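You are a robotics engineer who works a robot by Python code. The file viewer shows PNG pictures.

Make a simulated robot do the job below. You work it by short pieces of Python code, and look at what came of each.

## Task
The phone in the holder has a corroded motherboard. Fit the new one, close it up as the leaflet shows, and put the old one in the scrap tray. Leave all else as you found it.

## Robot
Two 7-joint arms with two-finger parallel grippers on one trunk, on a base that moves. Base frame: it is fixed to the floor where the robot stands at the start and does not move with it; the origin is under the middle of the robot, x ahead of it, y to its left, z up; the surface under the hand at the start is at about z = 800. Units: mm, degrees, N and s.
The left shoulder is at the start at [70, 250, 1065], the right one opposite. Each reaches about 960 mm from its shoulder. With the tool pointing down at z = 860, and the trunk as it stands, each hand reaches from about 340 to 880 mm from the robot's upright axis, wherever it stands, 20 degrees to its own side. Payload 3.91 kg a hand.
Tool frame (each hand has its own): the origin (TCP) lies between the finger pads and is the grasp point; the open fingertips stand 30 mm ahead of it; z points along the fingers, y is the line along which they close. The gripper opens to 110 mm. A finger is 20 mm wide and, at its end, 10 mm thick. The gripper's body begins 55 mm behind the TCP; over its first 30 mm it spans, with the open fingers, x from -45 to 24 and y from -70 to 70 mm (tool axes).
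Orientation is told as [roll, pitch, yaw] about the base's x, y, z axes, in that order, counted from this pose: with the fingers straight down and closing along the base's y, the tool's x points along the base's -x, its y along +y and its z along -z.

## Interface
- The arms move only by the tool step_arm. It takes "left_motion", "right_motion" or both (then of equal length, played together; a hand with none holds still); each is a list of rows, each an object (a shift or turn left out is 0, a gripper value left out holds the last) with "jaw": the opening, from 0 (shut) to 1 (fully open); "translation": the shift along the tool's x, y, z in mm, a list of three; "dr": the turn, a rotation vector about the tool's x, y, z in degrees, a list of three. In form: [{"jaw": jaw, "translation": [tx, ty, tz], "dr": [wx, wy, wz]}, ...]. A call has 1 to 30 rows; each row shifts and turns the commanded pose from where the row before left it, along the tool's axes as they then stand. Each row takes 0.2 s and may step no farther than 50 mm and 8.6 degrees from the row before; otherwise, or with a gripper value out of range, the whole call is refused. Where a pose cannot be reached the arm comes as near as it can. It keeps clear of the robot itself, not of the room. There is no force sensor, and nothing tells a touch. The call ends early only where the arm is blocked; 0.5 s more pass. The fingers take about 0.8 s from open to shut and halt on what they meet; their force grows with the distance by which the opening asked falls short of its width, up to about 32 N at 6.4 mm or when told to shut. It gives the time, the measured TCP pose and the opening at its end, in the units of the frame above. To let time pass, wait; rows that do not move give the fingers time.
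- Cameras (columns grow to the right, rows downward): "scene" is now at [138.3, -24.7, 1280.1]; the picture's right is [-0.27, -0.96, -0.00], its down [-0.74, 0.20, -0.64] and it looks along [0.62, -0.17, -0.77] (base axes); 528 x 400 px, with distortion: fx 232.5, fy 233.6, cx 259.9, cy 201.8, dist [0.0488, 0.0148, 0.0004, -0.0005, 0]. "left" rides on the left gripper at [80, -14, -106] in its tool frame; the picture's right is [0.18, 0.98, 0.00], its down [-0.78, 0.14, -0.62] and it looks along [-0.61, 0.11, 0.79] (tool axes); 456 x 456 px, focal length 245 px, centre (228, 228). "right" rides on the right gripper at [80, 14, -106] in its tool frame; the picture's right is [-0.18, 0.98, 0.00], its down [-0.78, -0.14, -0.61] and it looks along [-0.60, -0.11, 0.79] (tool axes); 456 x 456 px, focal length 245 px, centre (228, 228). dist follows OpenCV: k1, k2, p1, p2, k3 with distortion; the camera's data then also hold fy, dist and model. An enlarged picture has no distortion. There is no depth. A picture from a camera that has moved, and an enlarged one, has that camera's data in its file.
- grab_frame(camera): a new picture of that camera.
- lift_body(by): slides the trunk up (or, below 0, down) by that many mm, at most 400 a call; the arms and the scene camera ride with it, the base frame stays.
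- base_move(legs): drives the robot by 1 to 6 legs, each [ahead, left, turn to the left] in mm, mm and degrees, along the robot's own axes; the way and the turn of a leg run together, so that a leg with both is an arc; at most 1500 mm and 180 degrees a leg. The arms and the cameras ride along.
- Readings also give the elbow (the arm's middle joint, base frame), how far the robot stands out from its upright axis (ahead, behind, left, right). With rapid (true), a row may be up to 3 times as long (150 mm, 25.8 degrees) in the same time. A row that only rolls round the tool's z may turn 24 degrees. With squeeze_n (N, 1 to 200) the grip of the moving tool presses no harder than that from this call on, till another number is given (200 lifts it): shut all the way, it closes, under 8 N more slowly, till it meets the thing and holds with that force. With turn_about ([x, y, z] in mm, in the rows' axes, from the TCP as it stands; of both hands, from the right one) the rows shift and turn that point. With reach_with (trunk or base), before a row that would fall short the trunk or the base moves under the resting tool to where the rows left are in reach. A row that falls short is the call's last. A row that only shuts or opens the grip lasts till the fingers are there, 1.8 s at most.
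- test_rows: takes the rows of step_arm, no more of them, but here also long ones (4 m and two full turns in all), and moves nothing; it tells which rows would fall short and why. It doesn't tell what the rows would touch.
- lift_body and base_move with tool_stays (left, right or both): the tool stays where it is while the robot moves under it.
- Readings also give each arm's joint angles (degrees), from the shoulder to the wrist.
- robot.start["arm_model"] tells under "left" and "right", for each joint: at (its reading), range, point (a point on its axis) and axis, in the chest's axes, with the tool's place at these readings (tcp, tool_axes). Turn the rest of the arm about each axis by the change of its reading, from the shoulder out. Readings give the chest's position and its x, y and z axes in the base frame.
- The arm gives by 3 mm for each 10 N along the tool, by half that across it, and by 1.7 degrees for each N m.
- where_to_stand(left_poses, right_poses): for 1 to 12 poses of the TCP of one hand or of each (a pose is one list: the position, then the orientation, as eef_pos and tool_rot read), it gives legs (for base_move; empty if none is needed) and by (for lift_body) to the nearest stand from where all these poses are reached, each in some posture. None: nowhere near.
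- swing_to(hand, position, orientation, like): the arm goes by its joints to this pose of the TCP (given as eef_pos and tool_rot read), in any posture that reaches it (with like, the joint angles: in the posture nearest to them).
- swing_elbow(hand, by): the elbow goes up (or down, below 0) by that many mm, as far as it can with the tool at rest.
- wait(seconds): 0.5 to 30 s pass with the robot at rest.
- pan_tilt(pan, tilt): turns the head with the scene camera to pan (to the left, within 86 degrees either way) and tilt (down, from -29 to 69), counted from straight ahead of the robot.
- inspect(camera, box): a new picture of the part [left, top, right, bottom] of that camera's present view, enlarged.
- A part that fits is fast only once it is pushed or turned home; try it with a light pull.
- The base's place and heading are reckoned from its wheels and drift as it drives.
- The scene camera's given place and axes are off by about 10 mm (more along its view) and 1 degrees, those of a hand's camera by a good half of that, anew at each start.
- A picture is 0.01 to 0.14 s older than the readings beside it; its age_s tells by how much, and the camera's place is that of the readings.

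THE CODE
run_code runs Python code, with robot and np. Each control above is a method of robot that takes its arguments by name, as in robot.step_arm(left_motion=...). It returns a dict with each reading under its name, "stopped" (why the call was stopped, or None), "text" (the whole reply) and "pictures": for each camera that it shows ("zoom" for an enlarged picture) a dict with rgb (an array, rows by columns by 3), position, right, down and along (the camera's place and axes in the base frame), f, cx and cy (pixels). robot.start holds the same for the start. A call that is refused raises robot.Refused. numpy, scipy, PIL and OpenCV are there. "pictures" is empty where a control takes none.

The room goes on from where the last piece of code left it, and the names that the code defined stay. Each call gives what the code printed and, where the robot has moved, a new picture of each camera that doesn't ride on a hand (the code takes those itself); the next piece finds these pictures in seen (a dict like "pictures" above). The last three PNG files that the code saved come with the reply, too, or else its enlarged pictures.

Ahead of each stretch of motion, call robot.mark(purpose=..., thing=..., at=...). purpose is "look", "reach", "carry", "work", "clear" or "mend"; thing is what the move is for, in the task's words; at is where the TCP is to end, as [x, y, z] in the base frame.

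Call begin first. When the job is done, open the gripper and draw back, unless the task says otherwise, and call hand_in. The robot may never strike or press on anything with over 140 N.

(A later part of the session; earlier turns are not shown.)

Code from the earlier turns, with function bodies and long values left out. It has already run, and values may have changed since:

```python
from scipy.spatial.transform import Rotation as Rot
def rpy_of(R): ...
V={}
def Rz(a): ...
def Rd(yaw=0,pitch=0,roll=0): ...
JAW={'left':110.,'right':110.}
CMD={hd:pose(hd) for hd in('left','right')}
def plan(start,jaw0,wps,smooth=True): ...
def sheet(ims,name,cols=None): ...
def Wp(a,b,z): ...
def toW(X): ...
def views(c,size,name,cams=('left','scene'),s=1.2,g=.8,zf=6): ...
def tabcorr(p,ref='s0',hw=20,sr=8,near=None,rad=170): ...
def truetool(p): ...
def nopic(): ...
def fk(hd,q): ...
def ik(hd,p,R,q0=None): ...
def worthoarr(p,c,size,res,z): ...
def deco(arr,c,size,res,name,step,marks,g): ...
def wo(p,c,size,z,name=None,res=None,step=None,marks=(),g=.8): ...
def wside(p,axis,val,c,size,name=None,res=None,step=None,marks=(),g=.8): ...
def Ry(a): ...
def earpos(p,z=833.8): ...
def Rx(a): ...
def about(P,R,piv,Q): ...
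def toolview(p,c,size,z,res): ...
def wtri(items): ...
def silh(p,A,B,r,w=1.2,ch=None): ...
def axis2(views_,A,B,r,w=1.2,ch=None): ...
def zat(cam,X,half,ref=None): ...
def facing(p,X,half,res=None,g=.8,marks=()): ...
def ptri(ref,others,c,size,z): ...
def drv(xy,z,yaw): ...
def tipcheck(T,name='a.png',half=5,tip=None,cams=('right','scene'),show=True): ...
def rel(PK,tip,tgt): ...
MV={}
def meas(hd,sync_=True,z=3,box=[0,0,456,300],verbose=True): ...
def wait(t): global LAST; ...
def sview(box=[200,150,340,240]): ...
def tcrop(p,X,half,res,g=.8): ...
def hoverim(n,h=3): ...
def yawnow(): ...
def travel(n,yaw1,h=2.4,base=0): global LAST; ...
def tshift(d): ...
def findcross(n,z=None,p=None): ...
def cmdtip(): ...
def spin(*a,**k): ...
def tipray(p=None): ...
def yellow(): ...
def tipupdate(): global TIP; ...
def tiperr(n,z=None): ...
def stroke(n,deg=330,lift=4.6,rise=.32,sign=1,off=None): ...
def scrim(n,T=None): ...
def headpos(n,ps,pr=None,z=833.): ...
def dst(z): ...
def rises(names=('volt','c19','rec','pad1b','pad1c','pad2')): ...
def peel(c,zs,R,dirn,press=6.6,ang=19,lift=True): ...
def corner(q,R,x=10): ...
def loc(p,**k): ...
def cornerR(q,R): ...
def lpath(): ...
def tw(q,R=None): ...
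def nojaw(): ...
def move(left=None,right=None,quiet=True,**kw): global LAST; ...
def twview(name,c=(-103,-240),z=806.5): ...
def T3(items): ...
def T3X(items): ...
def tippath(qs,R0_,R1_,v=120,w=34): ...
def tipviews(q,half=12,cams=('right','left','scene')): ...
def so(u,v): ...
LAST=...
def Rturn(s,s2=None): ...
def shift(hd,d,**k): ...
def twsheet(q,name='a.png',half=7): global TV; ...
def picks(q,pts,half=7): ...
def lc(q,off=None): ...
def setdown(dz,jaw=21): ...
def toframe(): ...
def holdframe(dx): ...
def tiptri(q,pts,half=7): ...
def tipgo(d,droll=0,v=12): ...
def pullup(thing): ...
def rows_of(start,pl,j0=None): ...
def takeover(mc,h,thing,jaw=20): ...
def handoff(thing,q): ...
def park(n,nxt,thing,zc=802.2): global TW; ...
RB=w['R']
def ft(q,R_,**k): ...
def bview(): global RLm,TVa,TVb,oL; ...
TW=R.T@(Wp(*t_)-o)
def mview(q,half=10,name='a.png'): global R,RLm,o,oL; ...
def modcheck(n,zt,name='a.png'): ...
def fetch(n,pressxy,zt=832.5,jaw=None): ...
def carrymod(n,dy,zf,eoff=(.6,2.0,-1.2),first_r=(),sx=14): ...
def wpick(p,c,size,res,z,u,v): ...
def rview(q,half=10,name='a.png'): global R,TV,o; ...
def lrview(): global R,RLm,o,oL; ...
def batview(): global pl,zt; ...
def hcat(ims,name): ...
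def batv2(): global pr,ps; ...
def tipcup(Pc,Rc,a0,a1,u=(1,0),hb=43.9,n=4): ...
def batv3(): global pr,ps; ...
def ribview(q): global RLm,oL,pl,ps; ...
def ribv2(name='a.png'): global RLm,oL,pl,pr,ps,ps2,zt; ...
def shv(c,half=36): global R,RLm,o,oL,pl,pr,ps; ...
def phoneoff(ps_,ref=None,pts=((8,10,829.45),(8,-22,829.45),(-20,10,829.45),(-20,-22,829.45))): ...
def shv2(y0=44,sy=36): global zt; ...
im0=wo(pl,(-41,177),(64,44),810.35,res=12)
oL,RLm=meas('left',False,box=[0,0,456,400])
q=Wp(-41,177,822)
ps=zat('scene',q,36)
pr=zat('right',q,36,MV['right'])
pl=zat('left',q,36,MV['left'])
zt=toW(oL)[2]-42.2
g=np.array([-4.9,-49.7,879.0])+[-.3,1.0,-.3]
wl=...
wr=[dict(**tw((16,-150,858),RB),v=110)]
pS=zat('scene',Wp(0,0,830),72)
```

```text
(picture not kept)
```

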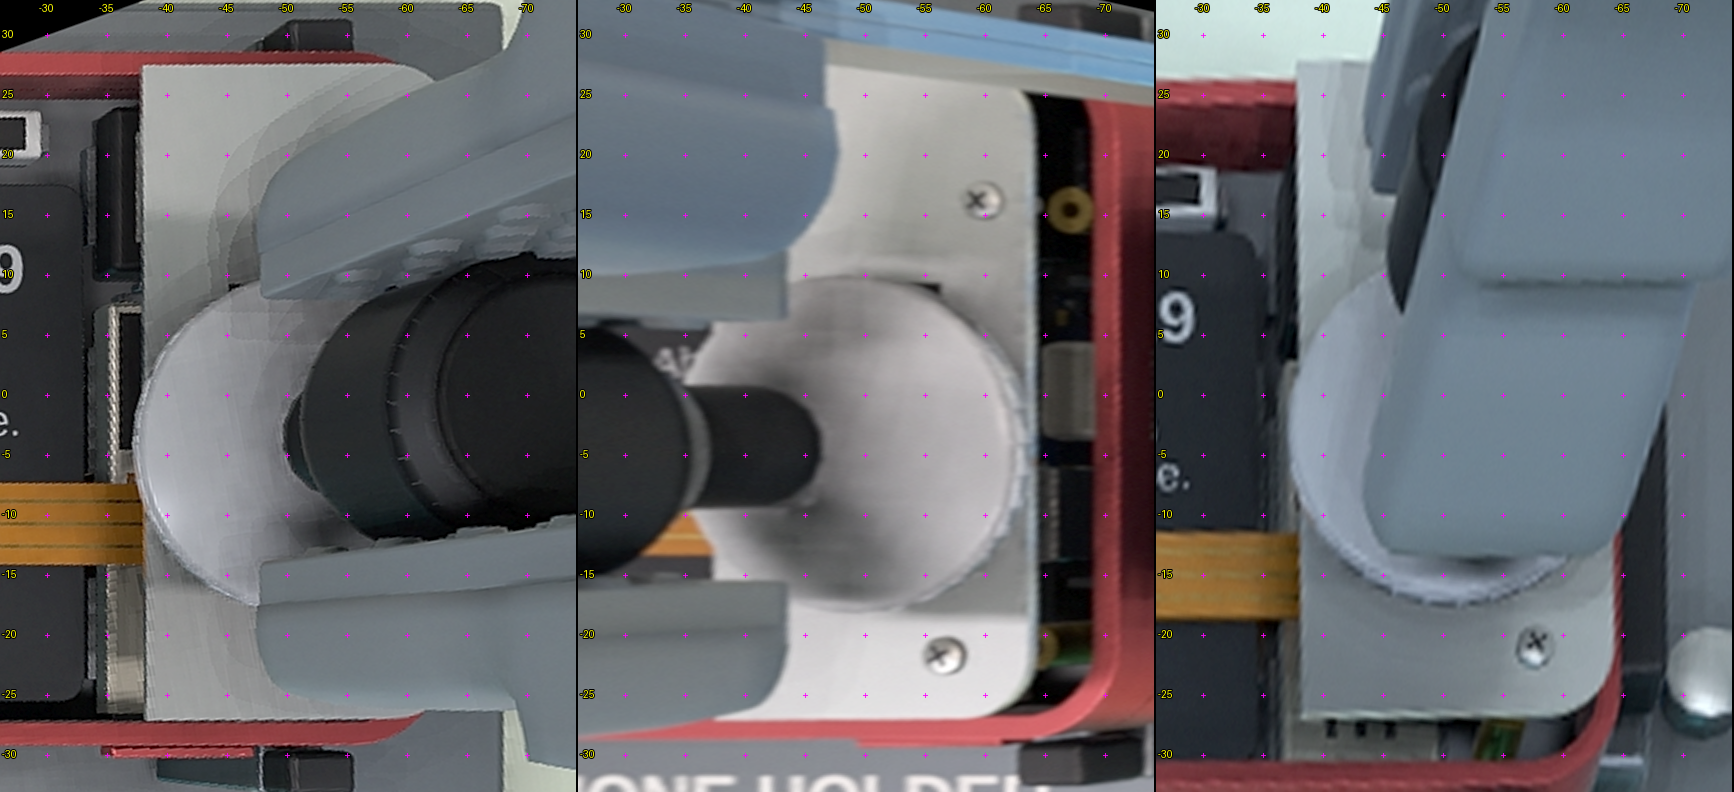

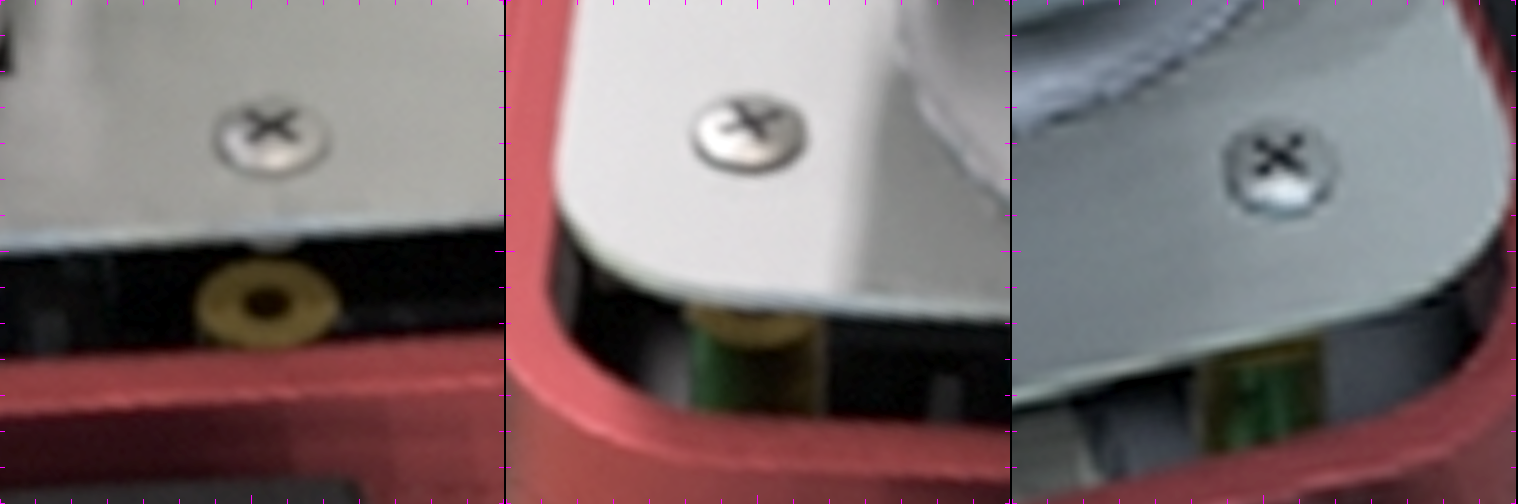

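```python
move(left=[shift('left',(-.1,.45,-.7),t=.2)])
shv2(-50)
hcat([facing(pr,Wp(15.7,-60,832),7,res=36)[0],facing(pr,Wp(-21.4,-57,832),7,res=36)[0],facing(ps,Wp(-21.4,-57,833),7,res=36)[0]],'b.png')
```

```text
meas left [ -4.69 -50.43 877.29] err [ 0.61 -2.98  1.09] [ 0.07 -0.15  0.01]
834.7878354718385
at 694 s; pictures: scene, z.png, a.png, b.png
```

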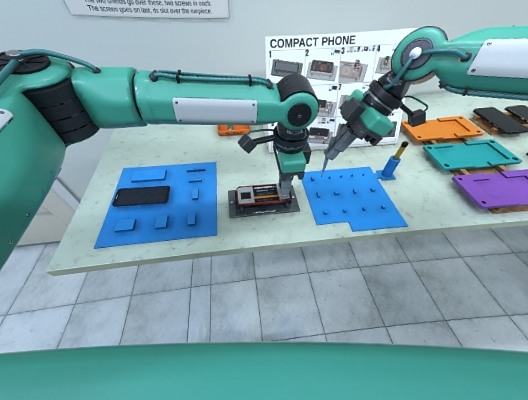

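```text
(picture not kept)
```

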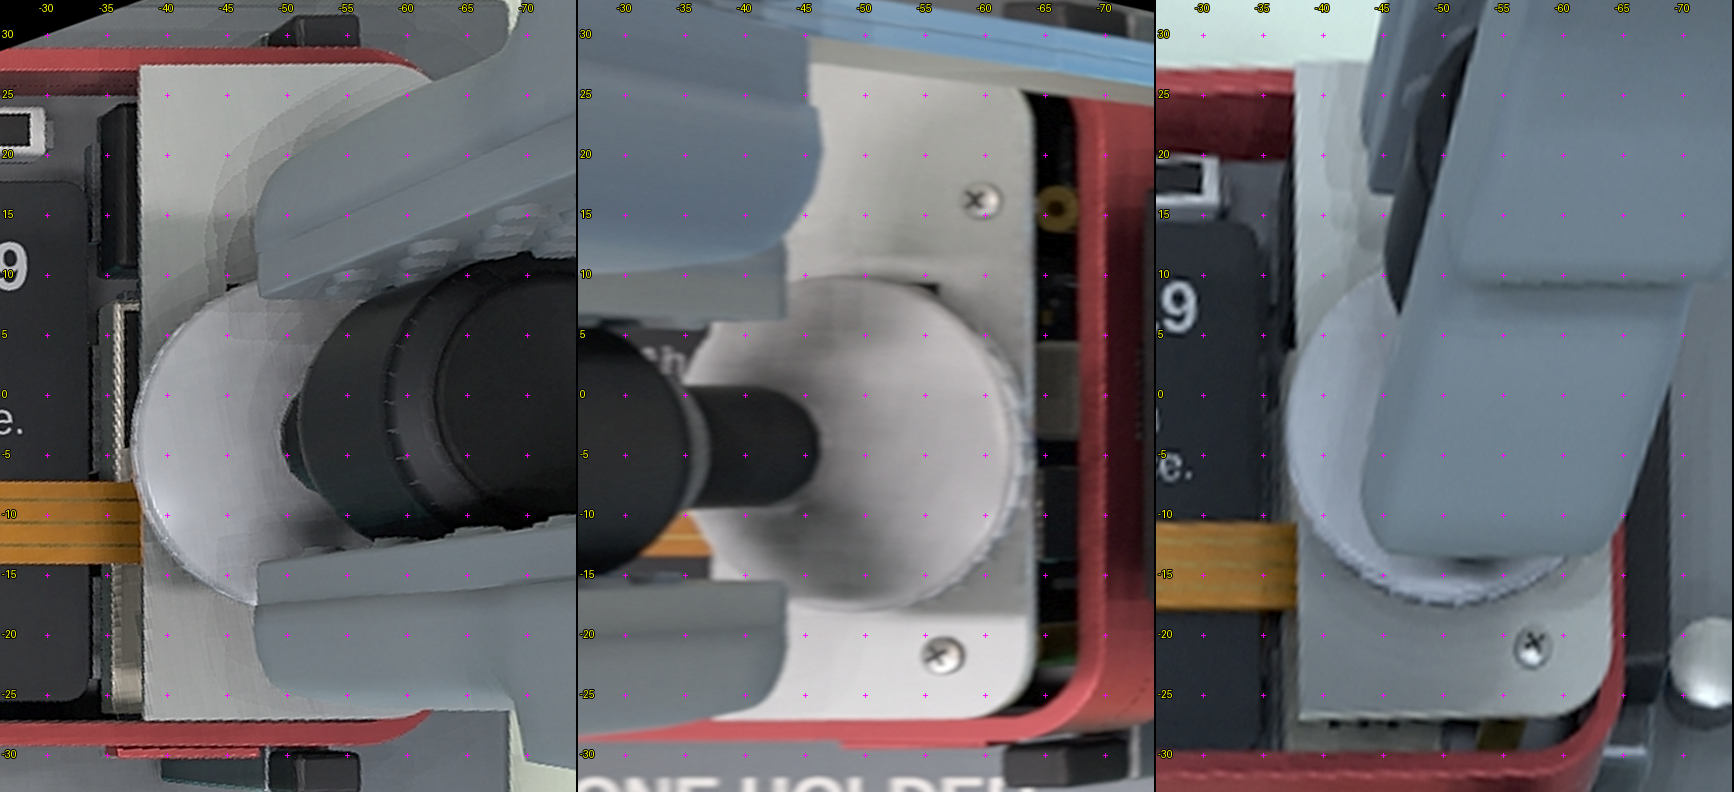

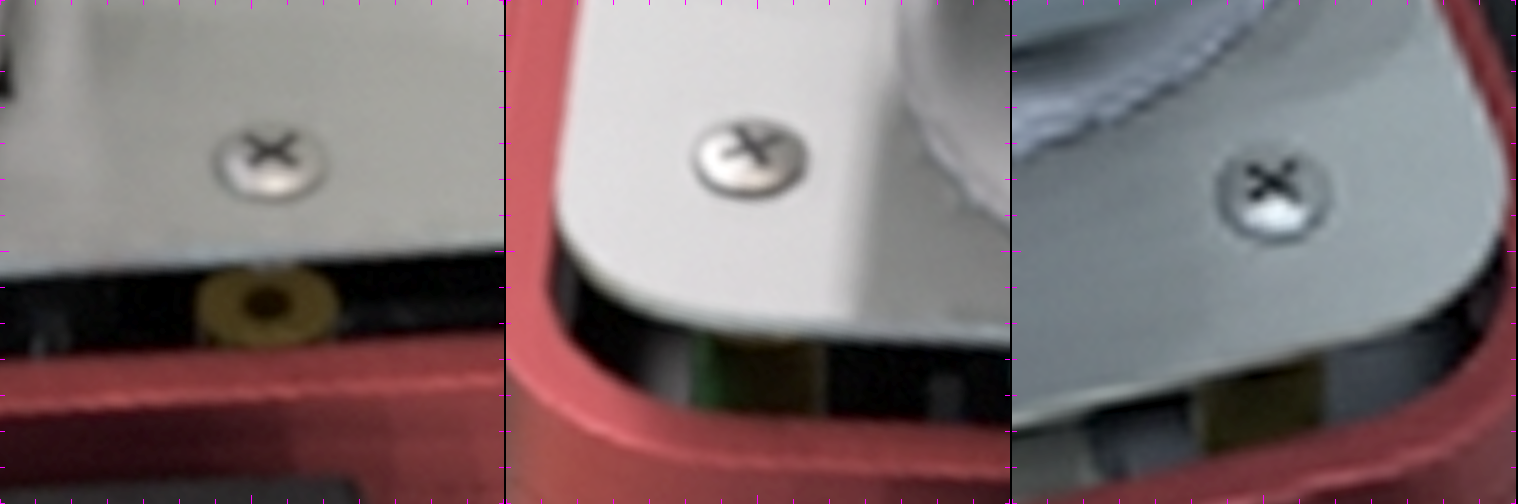

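```python
move(left=[shift('left',(-.05,.4,-.5),t=.2)])
shv2(-50)
hcat([facing(pr,Wp(15.7,-60,832),7,res=36)[0],facing(pr,Wp(-21.4,-57,832),7,res=36)[0],facing(ps,Wp(-21.4,-57,833),7,res=36)[0]],'b.png')
```

```text
meas left [ -4.55 -49.28 876.18] err [ 0.8  -2.23  0.48] [ 0.09 -0.17 -0.02]
833.6814037054933
at 695 s; pictures: scene, z.png, a.png, b.png
```

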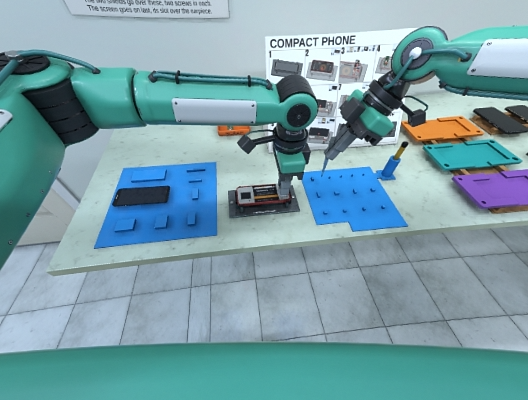

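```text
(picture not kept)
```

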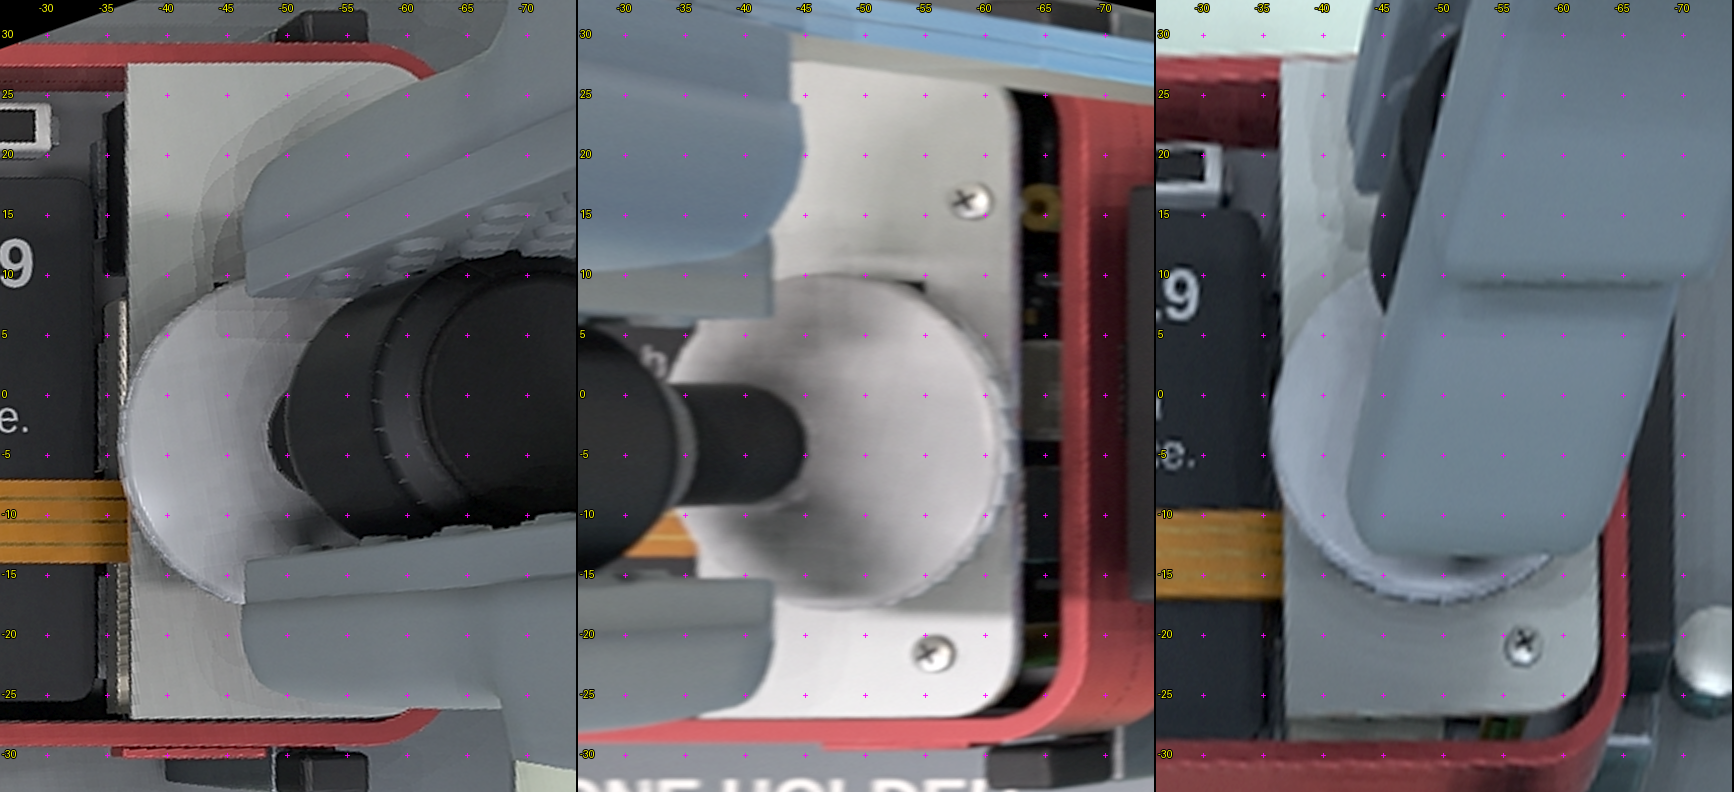

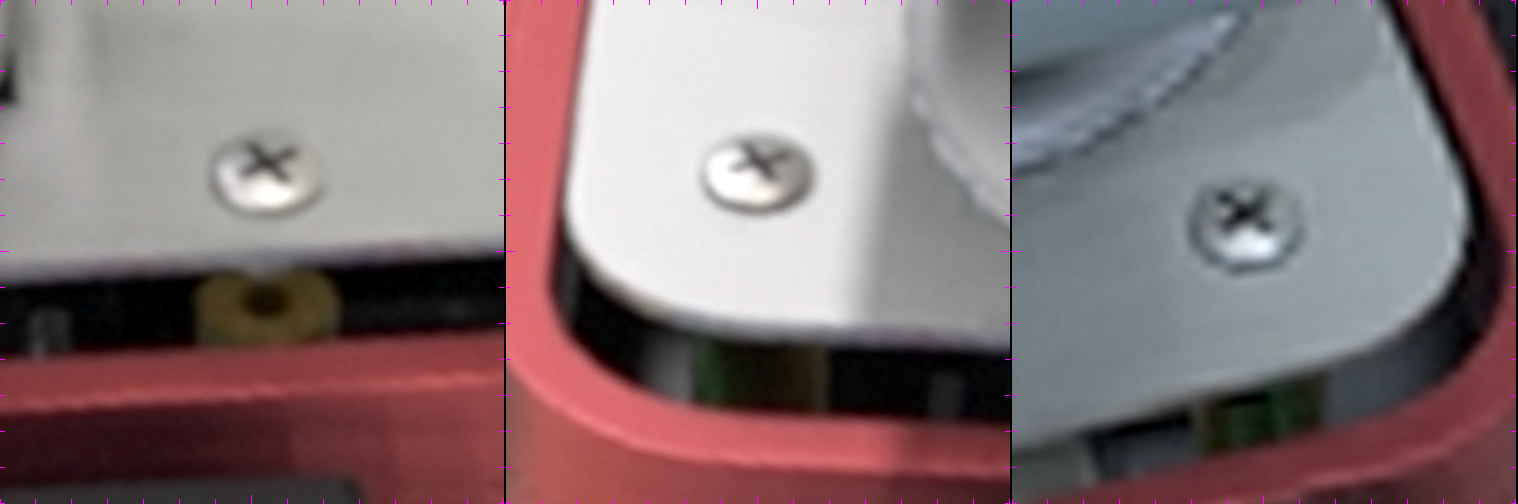

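```python
move(left=[shift('left',(-.15,-.55,-1.1),t=.2)])
shv2(-50)
hcat([facing(pr,Wp(15.7,-60,832),7,res=36)[0],facing(pr,Wp(-21.4,-57,832),7,res=36)[0],facing(ps,Wp(-21.4,-57,833),7,res=36)[0]],'b.png')
```

```text
meas left [ -4.71 -50.06 875.2 ] err [ 0.79 -2.46  0.6 ] [ 0.   -0.14  0.  ]
832.696422985058
at 695 s; pictures: scene, z.png, a.png, b.png
```

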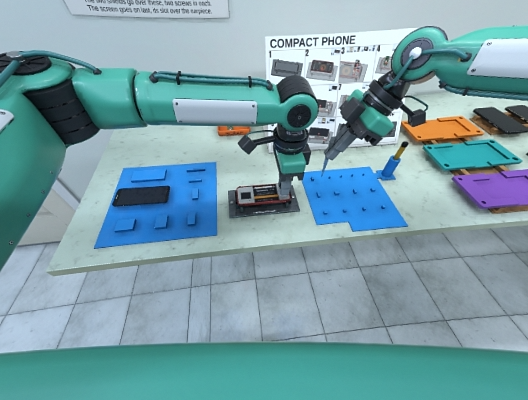

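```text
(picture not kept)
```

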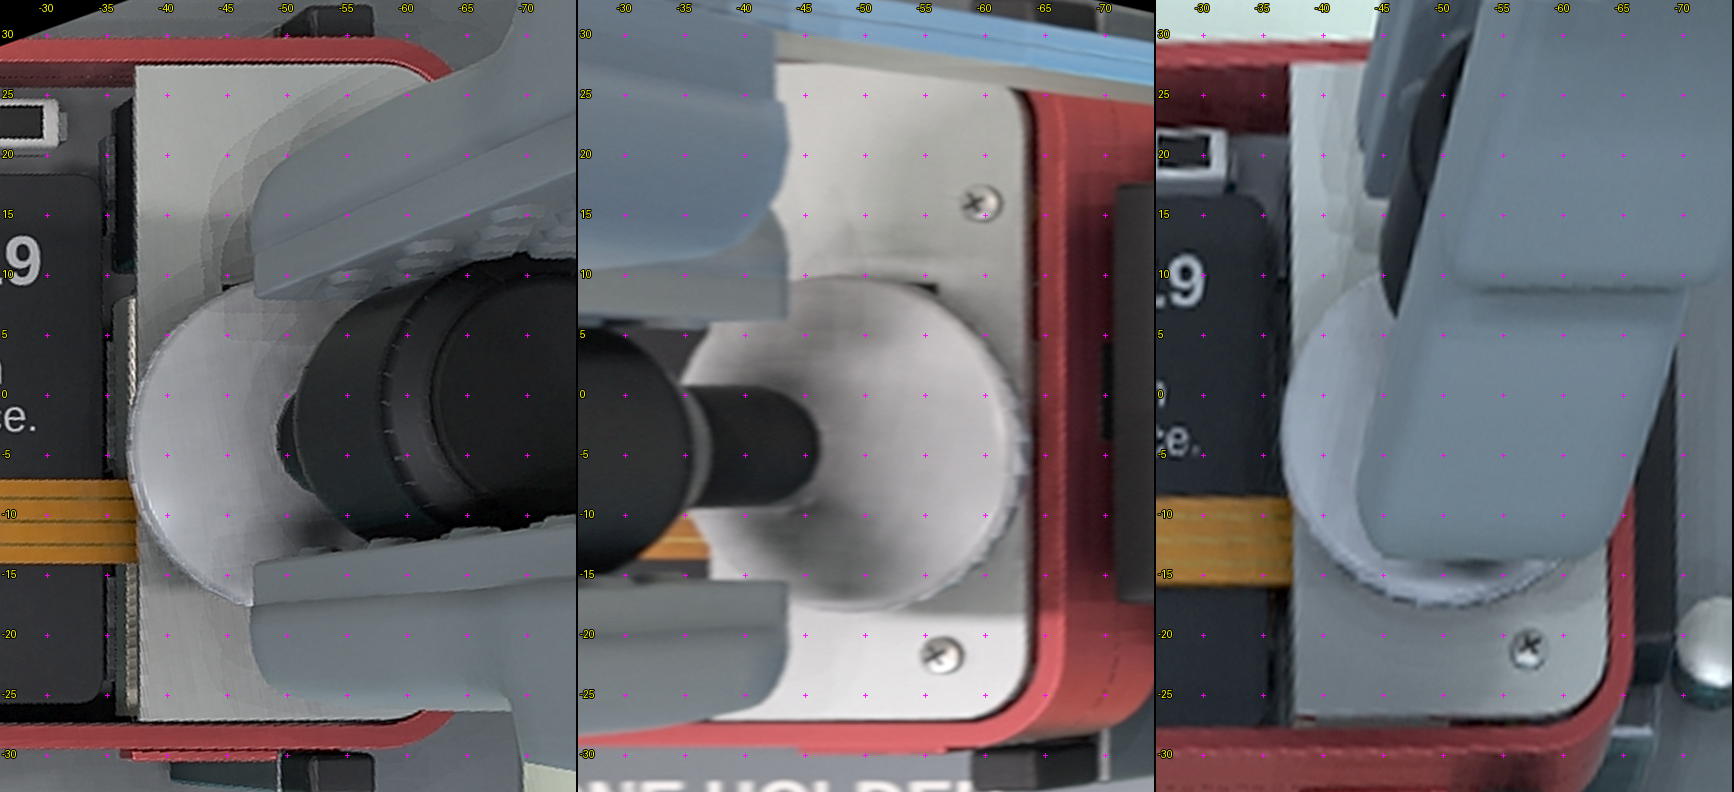

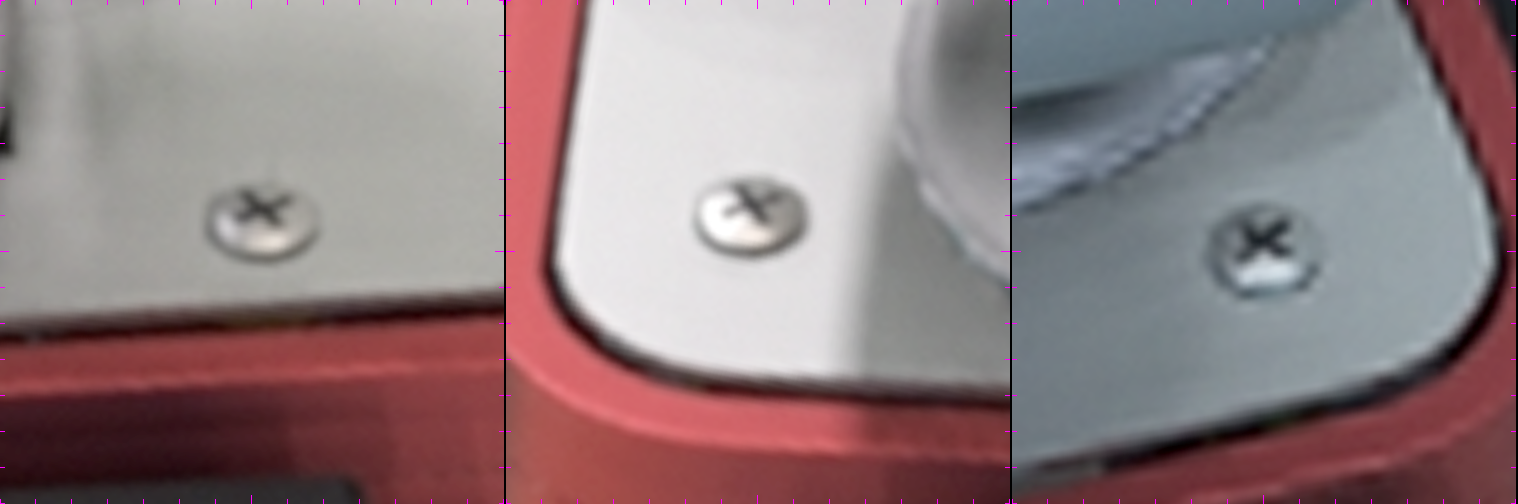

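```python
robot.mark(purpose='work',thing='lower shield',at=shift('left',(0,.15,-4.3))['p'].tolist())
move(left=[shift('left',(0,.15,-4.3),v=7)])
shv2(-50)
hcat([facing(pr,Wp(15.7,-60,832),7,res=36)[0],facing(pr,Wp(-21.4,-57,832),7,res=36)[0],facing(ps,Wp(-21.4,-57,833),7,res=36)[0]],'b.png')
```

```text
meas left [ -4.74 -49.95 872.88] err [ 0.76 -2.5   2.58] [-0.03 -0.16 -0.01]
830.378703662649
at 696 s; pictures: scene, z.png, a.png, b.png
```

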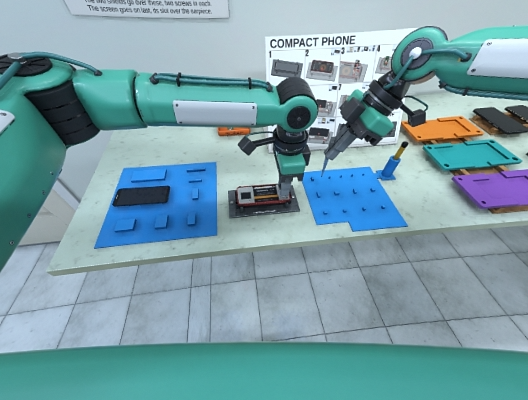

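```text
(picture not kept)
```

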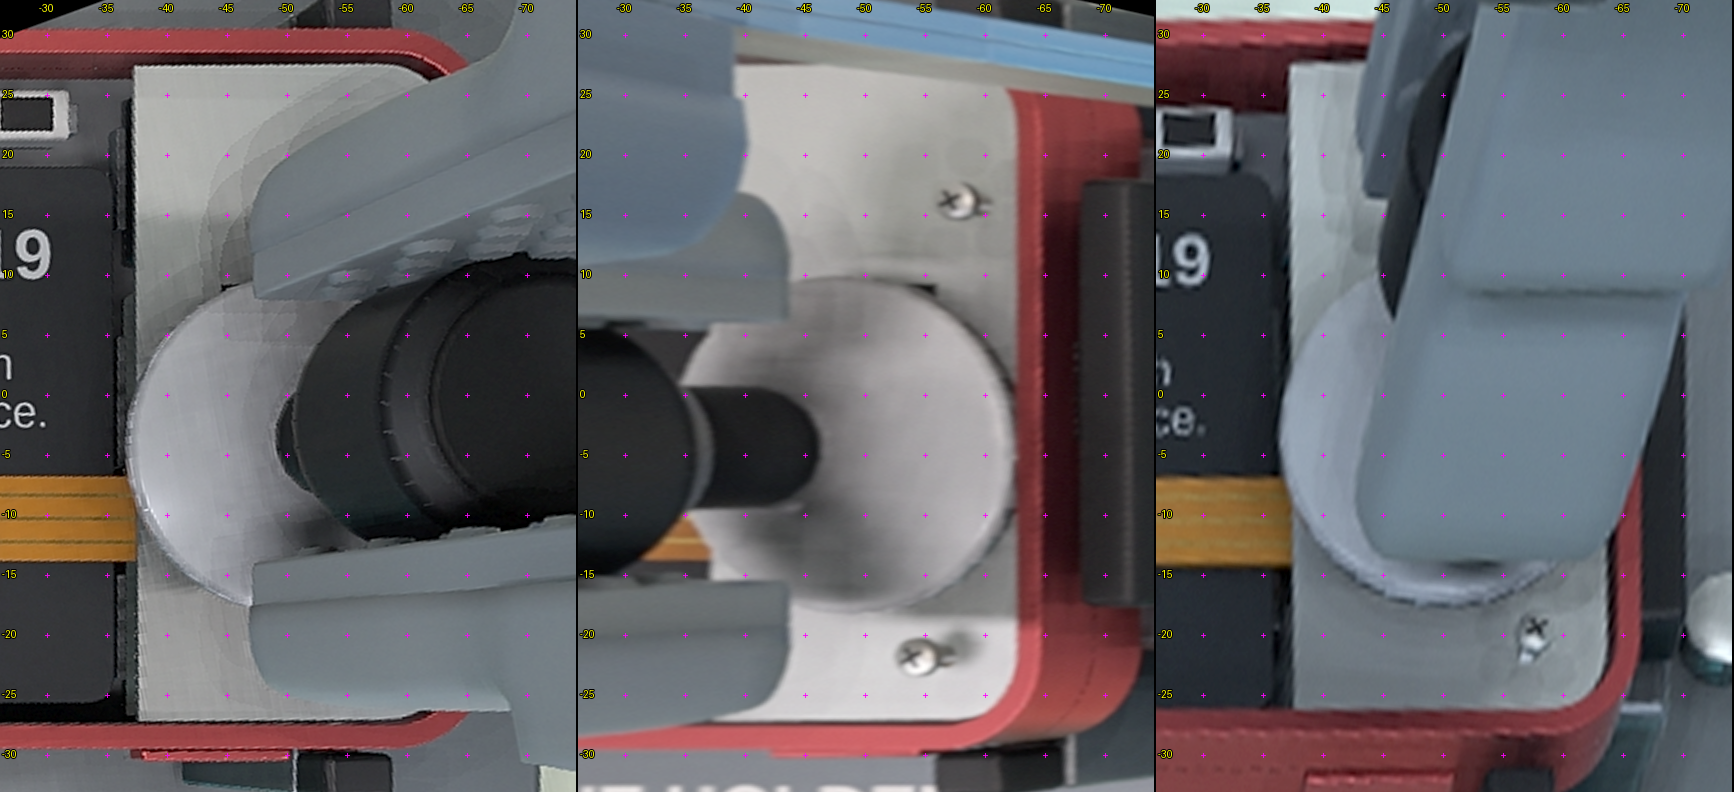

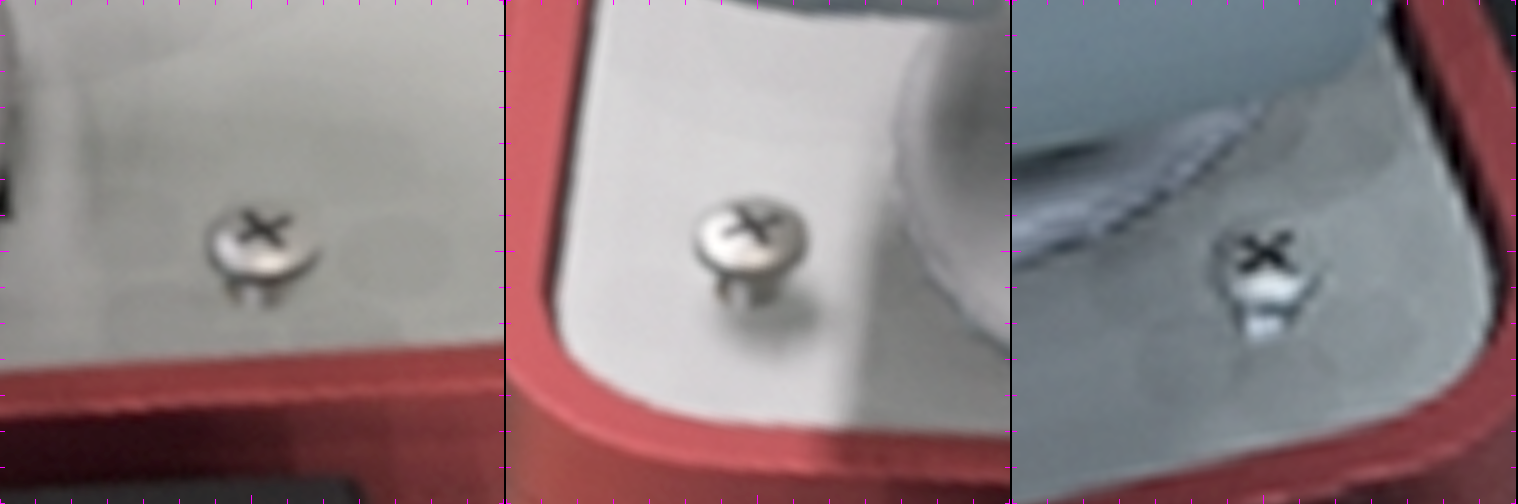

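```python
robot.mark(purpose='work',thing='suction cup: peel it off the lower shield',at=shift('left',(0,0,-5.6))['p'].tolist())
move(left=[shift('left',(0,0,-5.6),v=16)])
Pc,Rc=CMD['left']
tipcup(Pc,Rc,0,17,u=(1,0),hb=42.2)
shv((0,-50))
hcat([wo(p,(0,-50),(66,48),830.8,res=12) for p in (pl,pr,ps)],'a.png')
hcat([facing(pr,Wp(0,-52,833),32,res=13)[0]],'b.png')
```

```text
meas left [  7.78 -50.45 873.28] err [ 0.38 -3.    6.63] [-0.1  -0.52 -0.02]
at 699 s; pictures: scene, z.png, a.png, b.png
```

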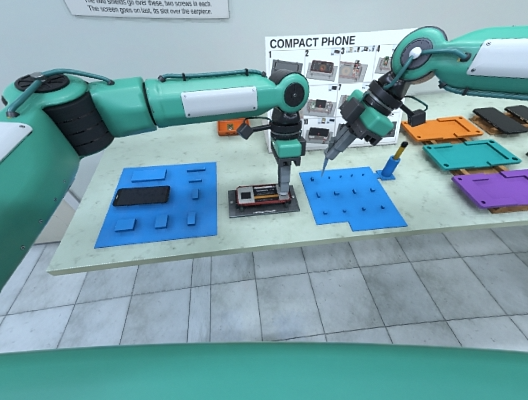

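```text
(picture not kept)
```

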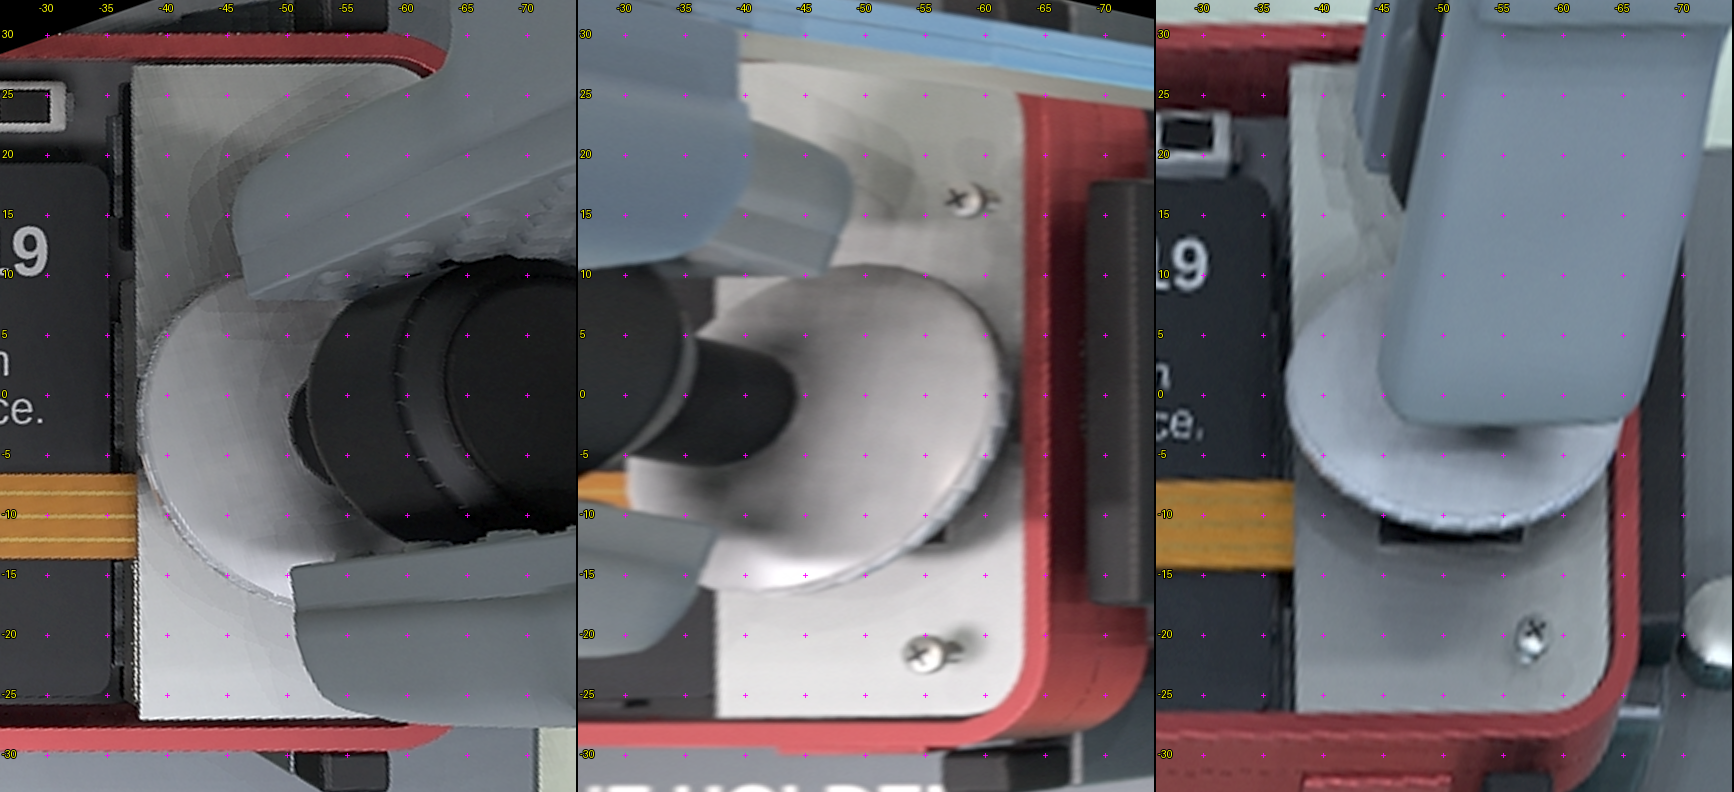

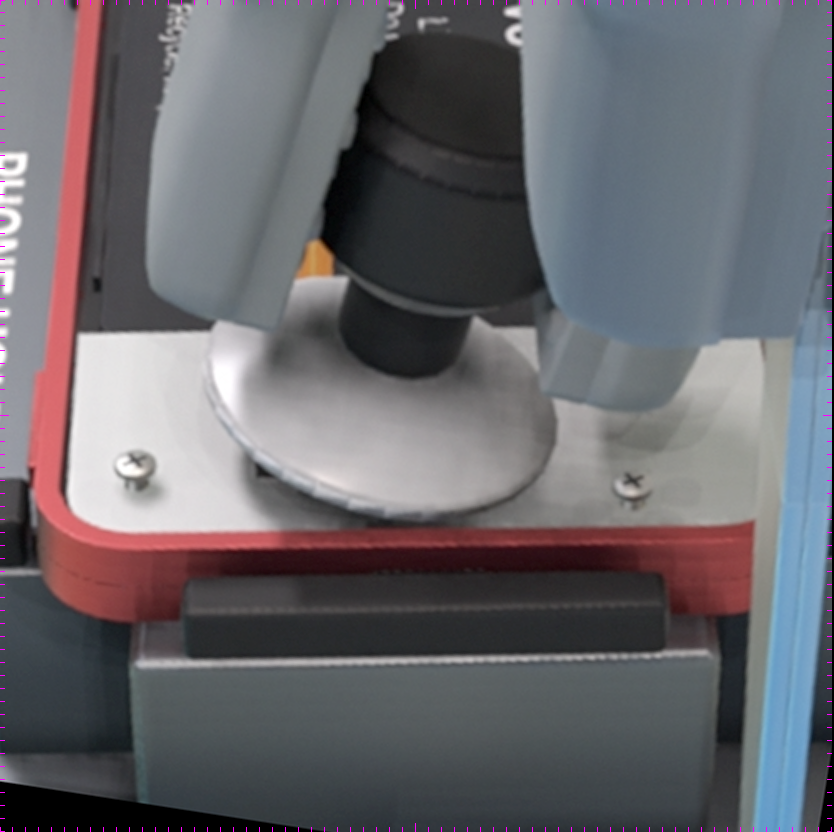

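```python
hcat([wo(V['s_tw'],(-95,-270),(70,150),805,res=8)],'a.png')
hcat([wo(V['r_tw'],(-95,-270),(70,150),805,res=8)],'b.png')
print(RB, rpy_of(RB), LAST['right_joint angles'])
```

```text
[[ 0.1  -0.99 -0.05]
 [-0.87 -0.12  0.49]
 [-0.49 -0.   -0.87]] [ -0.21 -29.21  96.81] [112.9, 51.1, -111.7, 105.4, -54.7, 63.7, 127.2]
at 699 s; pictures: a.png, b.png
```

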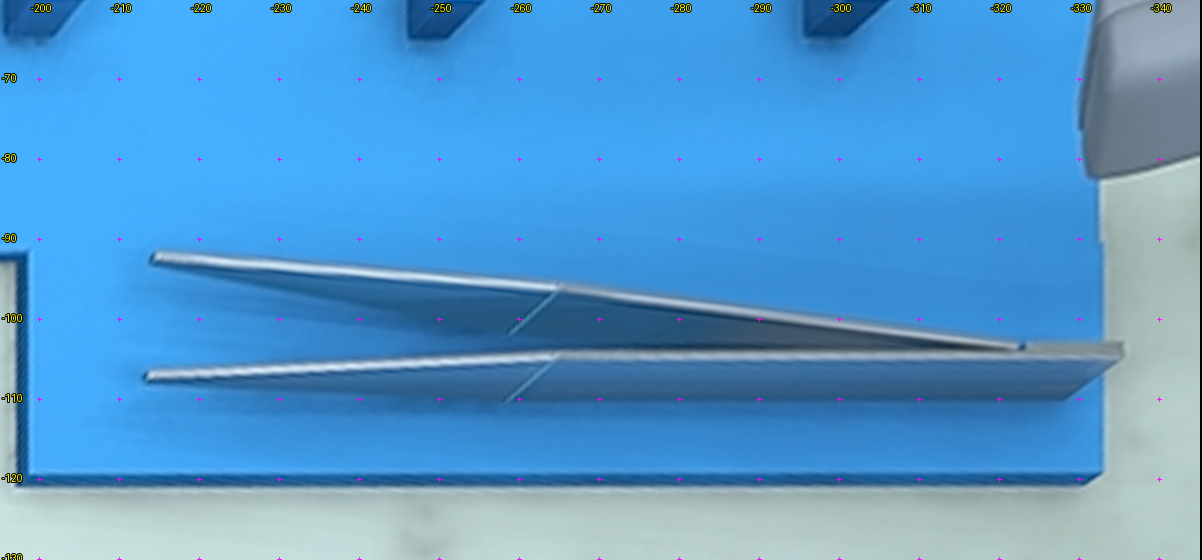

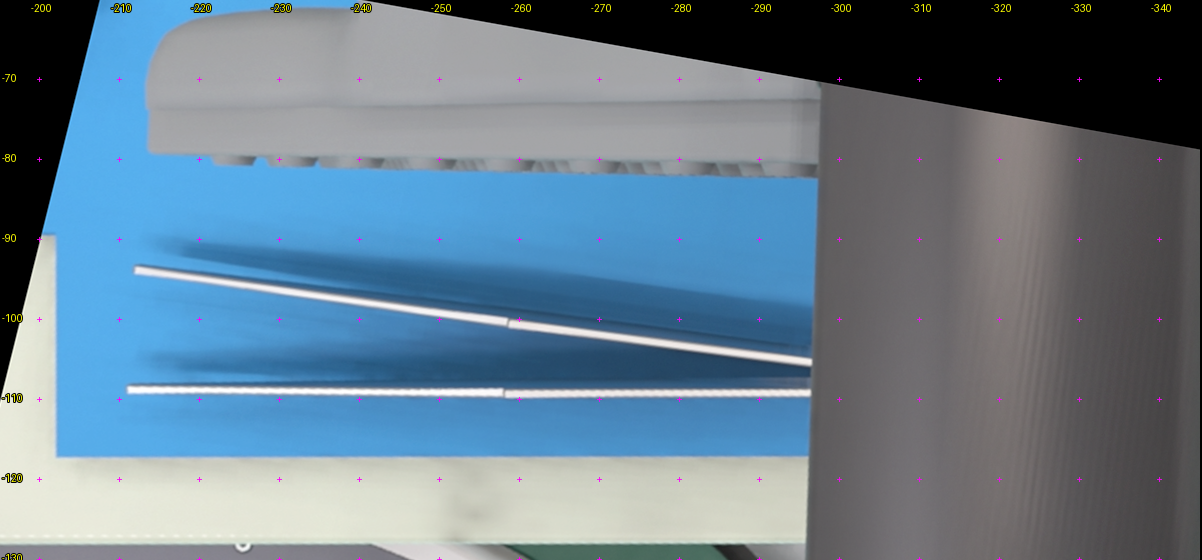

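```python
robot.mark(purpose='clear',thing='suction cup',at=shift('left',(0,0,18))['p'].tolist())
move(left=[shift('left',(0,0,18),v=35)])
shv((0,-50))
hcat([facing(pr,Wp(0,-52,836),32,res=11)[0],facing(ps,Wp(0,-52,836),32,res=11)[0]],'b.png')
def Rlay(s): return Rz(-3.6*(1-s))@Rd(yaw=-90,roll=59.5+(29.2-59.5)*s)@Rot.from_euler('z',180*s,degrees=True).as_matrix()
RLAY=Rlay(0);PL_=tw((-101,-214,806.6),RLAY)['p'];print(toW(PL_),toW(CMD['right'][0]),np.degrees(Rot.from_matrix(Rlay(1).T@CMD['right'][1]).magnitude()))
pe=toW(PL_)
wr=[dict(p=Wp(*q),R=Rlay(s),w=62,v=150) for q,s in (((-12,-188,950),.83),((-40,-212,946),.66),((-62,-236,936),.5),((-82,-260,918),.33),((-98,-284,892),.16),((pe[0],pe[1],862),0))]+[dict(p=PL_+[0,0,8],v=50)]
pl_=plan(CMD['right'],JAW['right'],wr);rw=rows_of(CMD['right'],pl_,JAW['right']);print(len(rw),robot.test_rows(right_motion=rw[:30])['text'][:400])
print(min(toW(p+R_@TW)[2] for p,R_,j in pl_))
```

```text
meas left [  7.83 -50.21 885.82] err [ 0.42 -2.76  1.17] [ 0.07 -0.44 -0.04]
[-106.73 -305.76  825.3 ] [  15.66 -166.63  950.34] 0.1869866569973473
19 every row is in reach
814.6
at 700 s; pictures: scene, z.png, b.png
```

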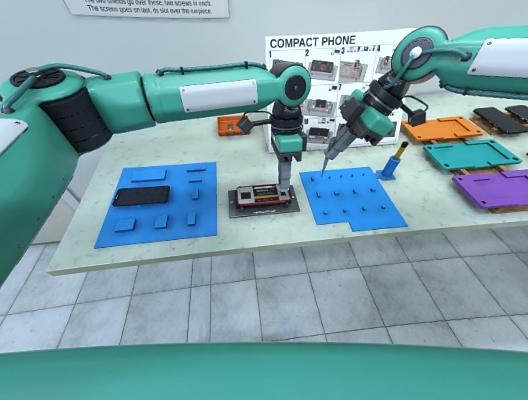

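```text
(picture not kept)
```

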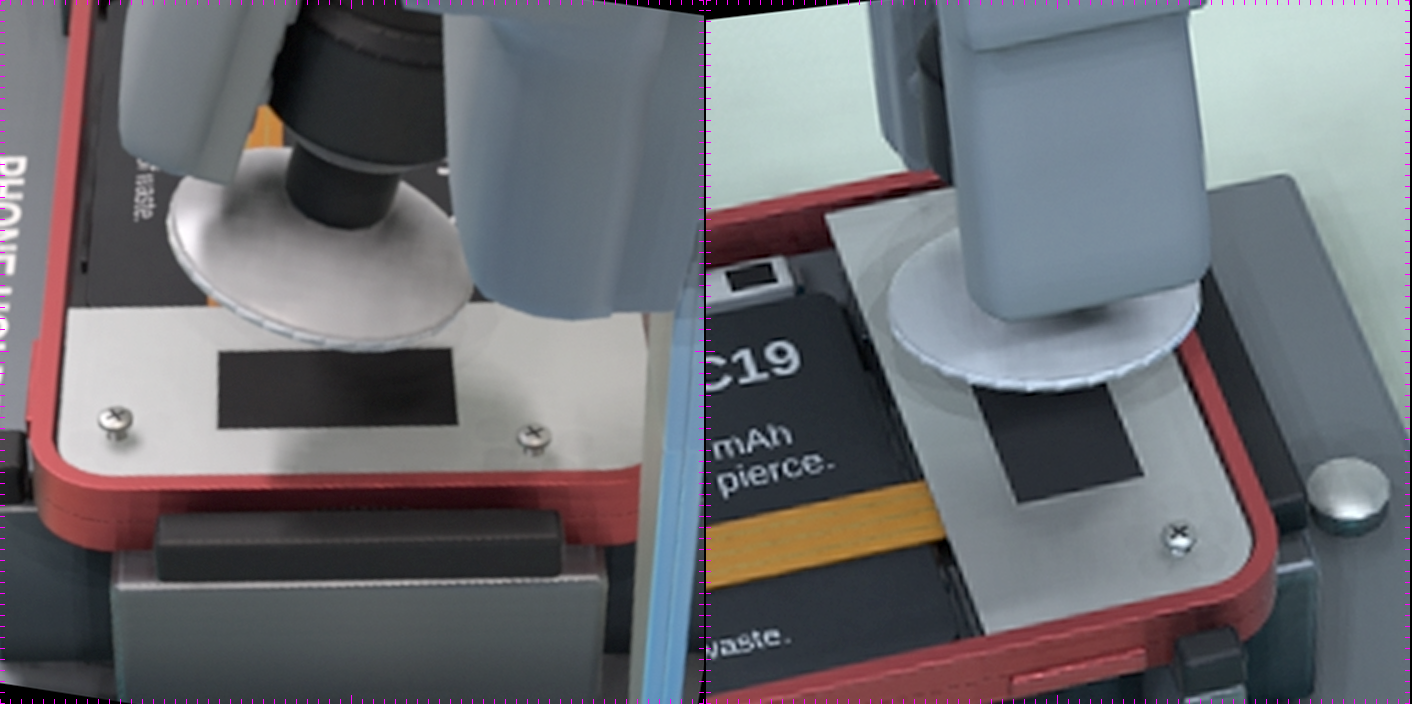

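```python
wl=[dict(p=Wp(14,10,905),R=Ry(8)@Rd(yaw=-78),v=130,w=50),dict(p=Wp(36,220,900),R=Rd(yaw=-20),v=170,w=50),dict(p=Wp(45.5,300,886),R=Rd(yaw=-1.1),v=120,w=50),dict(p=Wp(45.5,309.5,870),v=40)]
robot.mark(purpose='carry',thing='tweezers',at=wr[-1]['p'].tolist())
move(left=wl,right=wr,rapid=True)
o,R=meas('right',False);print(toW(o+R@TW),LAST['right_width'],LAST['right_joint angles'])
sview([260,150,420,270]);ps=zat('scene',Wp(-103,-270,812),70);ps['delta']=MV['scene']['delta'];nopic()
sheet([wside(ps,'x',-104,(815,-265),(40,140),res=10),wo(MV['right'],(-103,-265),(40,140),toW(o+R@TW)[2],res=10)],'a.png',cols=1)
```

```text
meas right [-106.04 -307.74  834.22] err [ 0.69 -1.98  0.92] [-0.35  0.03 -0.18]
[-100.02 -216.12  814.95] 1.6 [71.8, 82.7, -90.8, 108.2, -34.7, 61.2, -93.8]
at 704 s; pictures: scene, z.png, a.png
```

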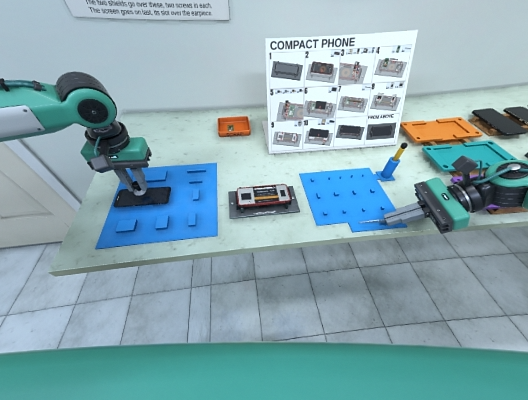

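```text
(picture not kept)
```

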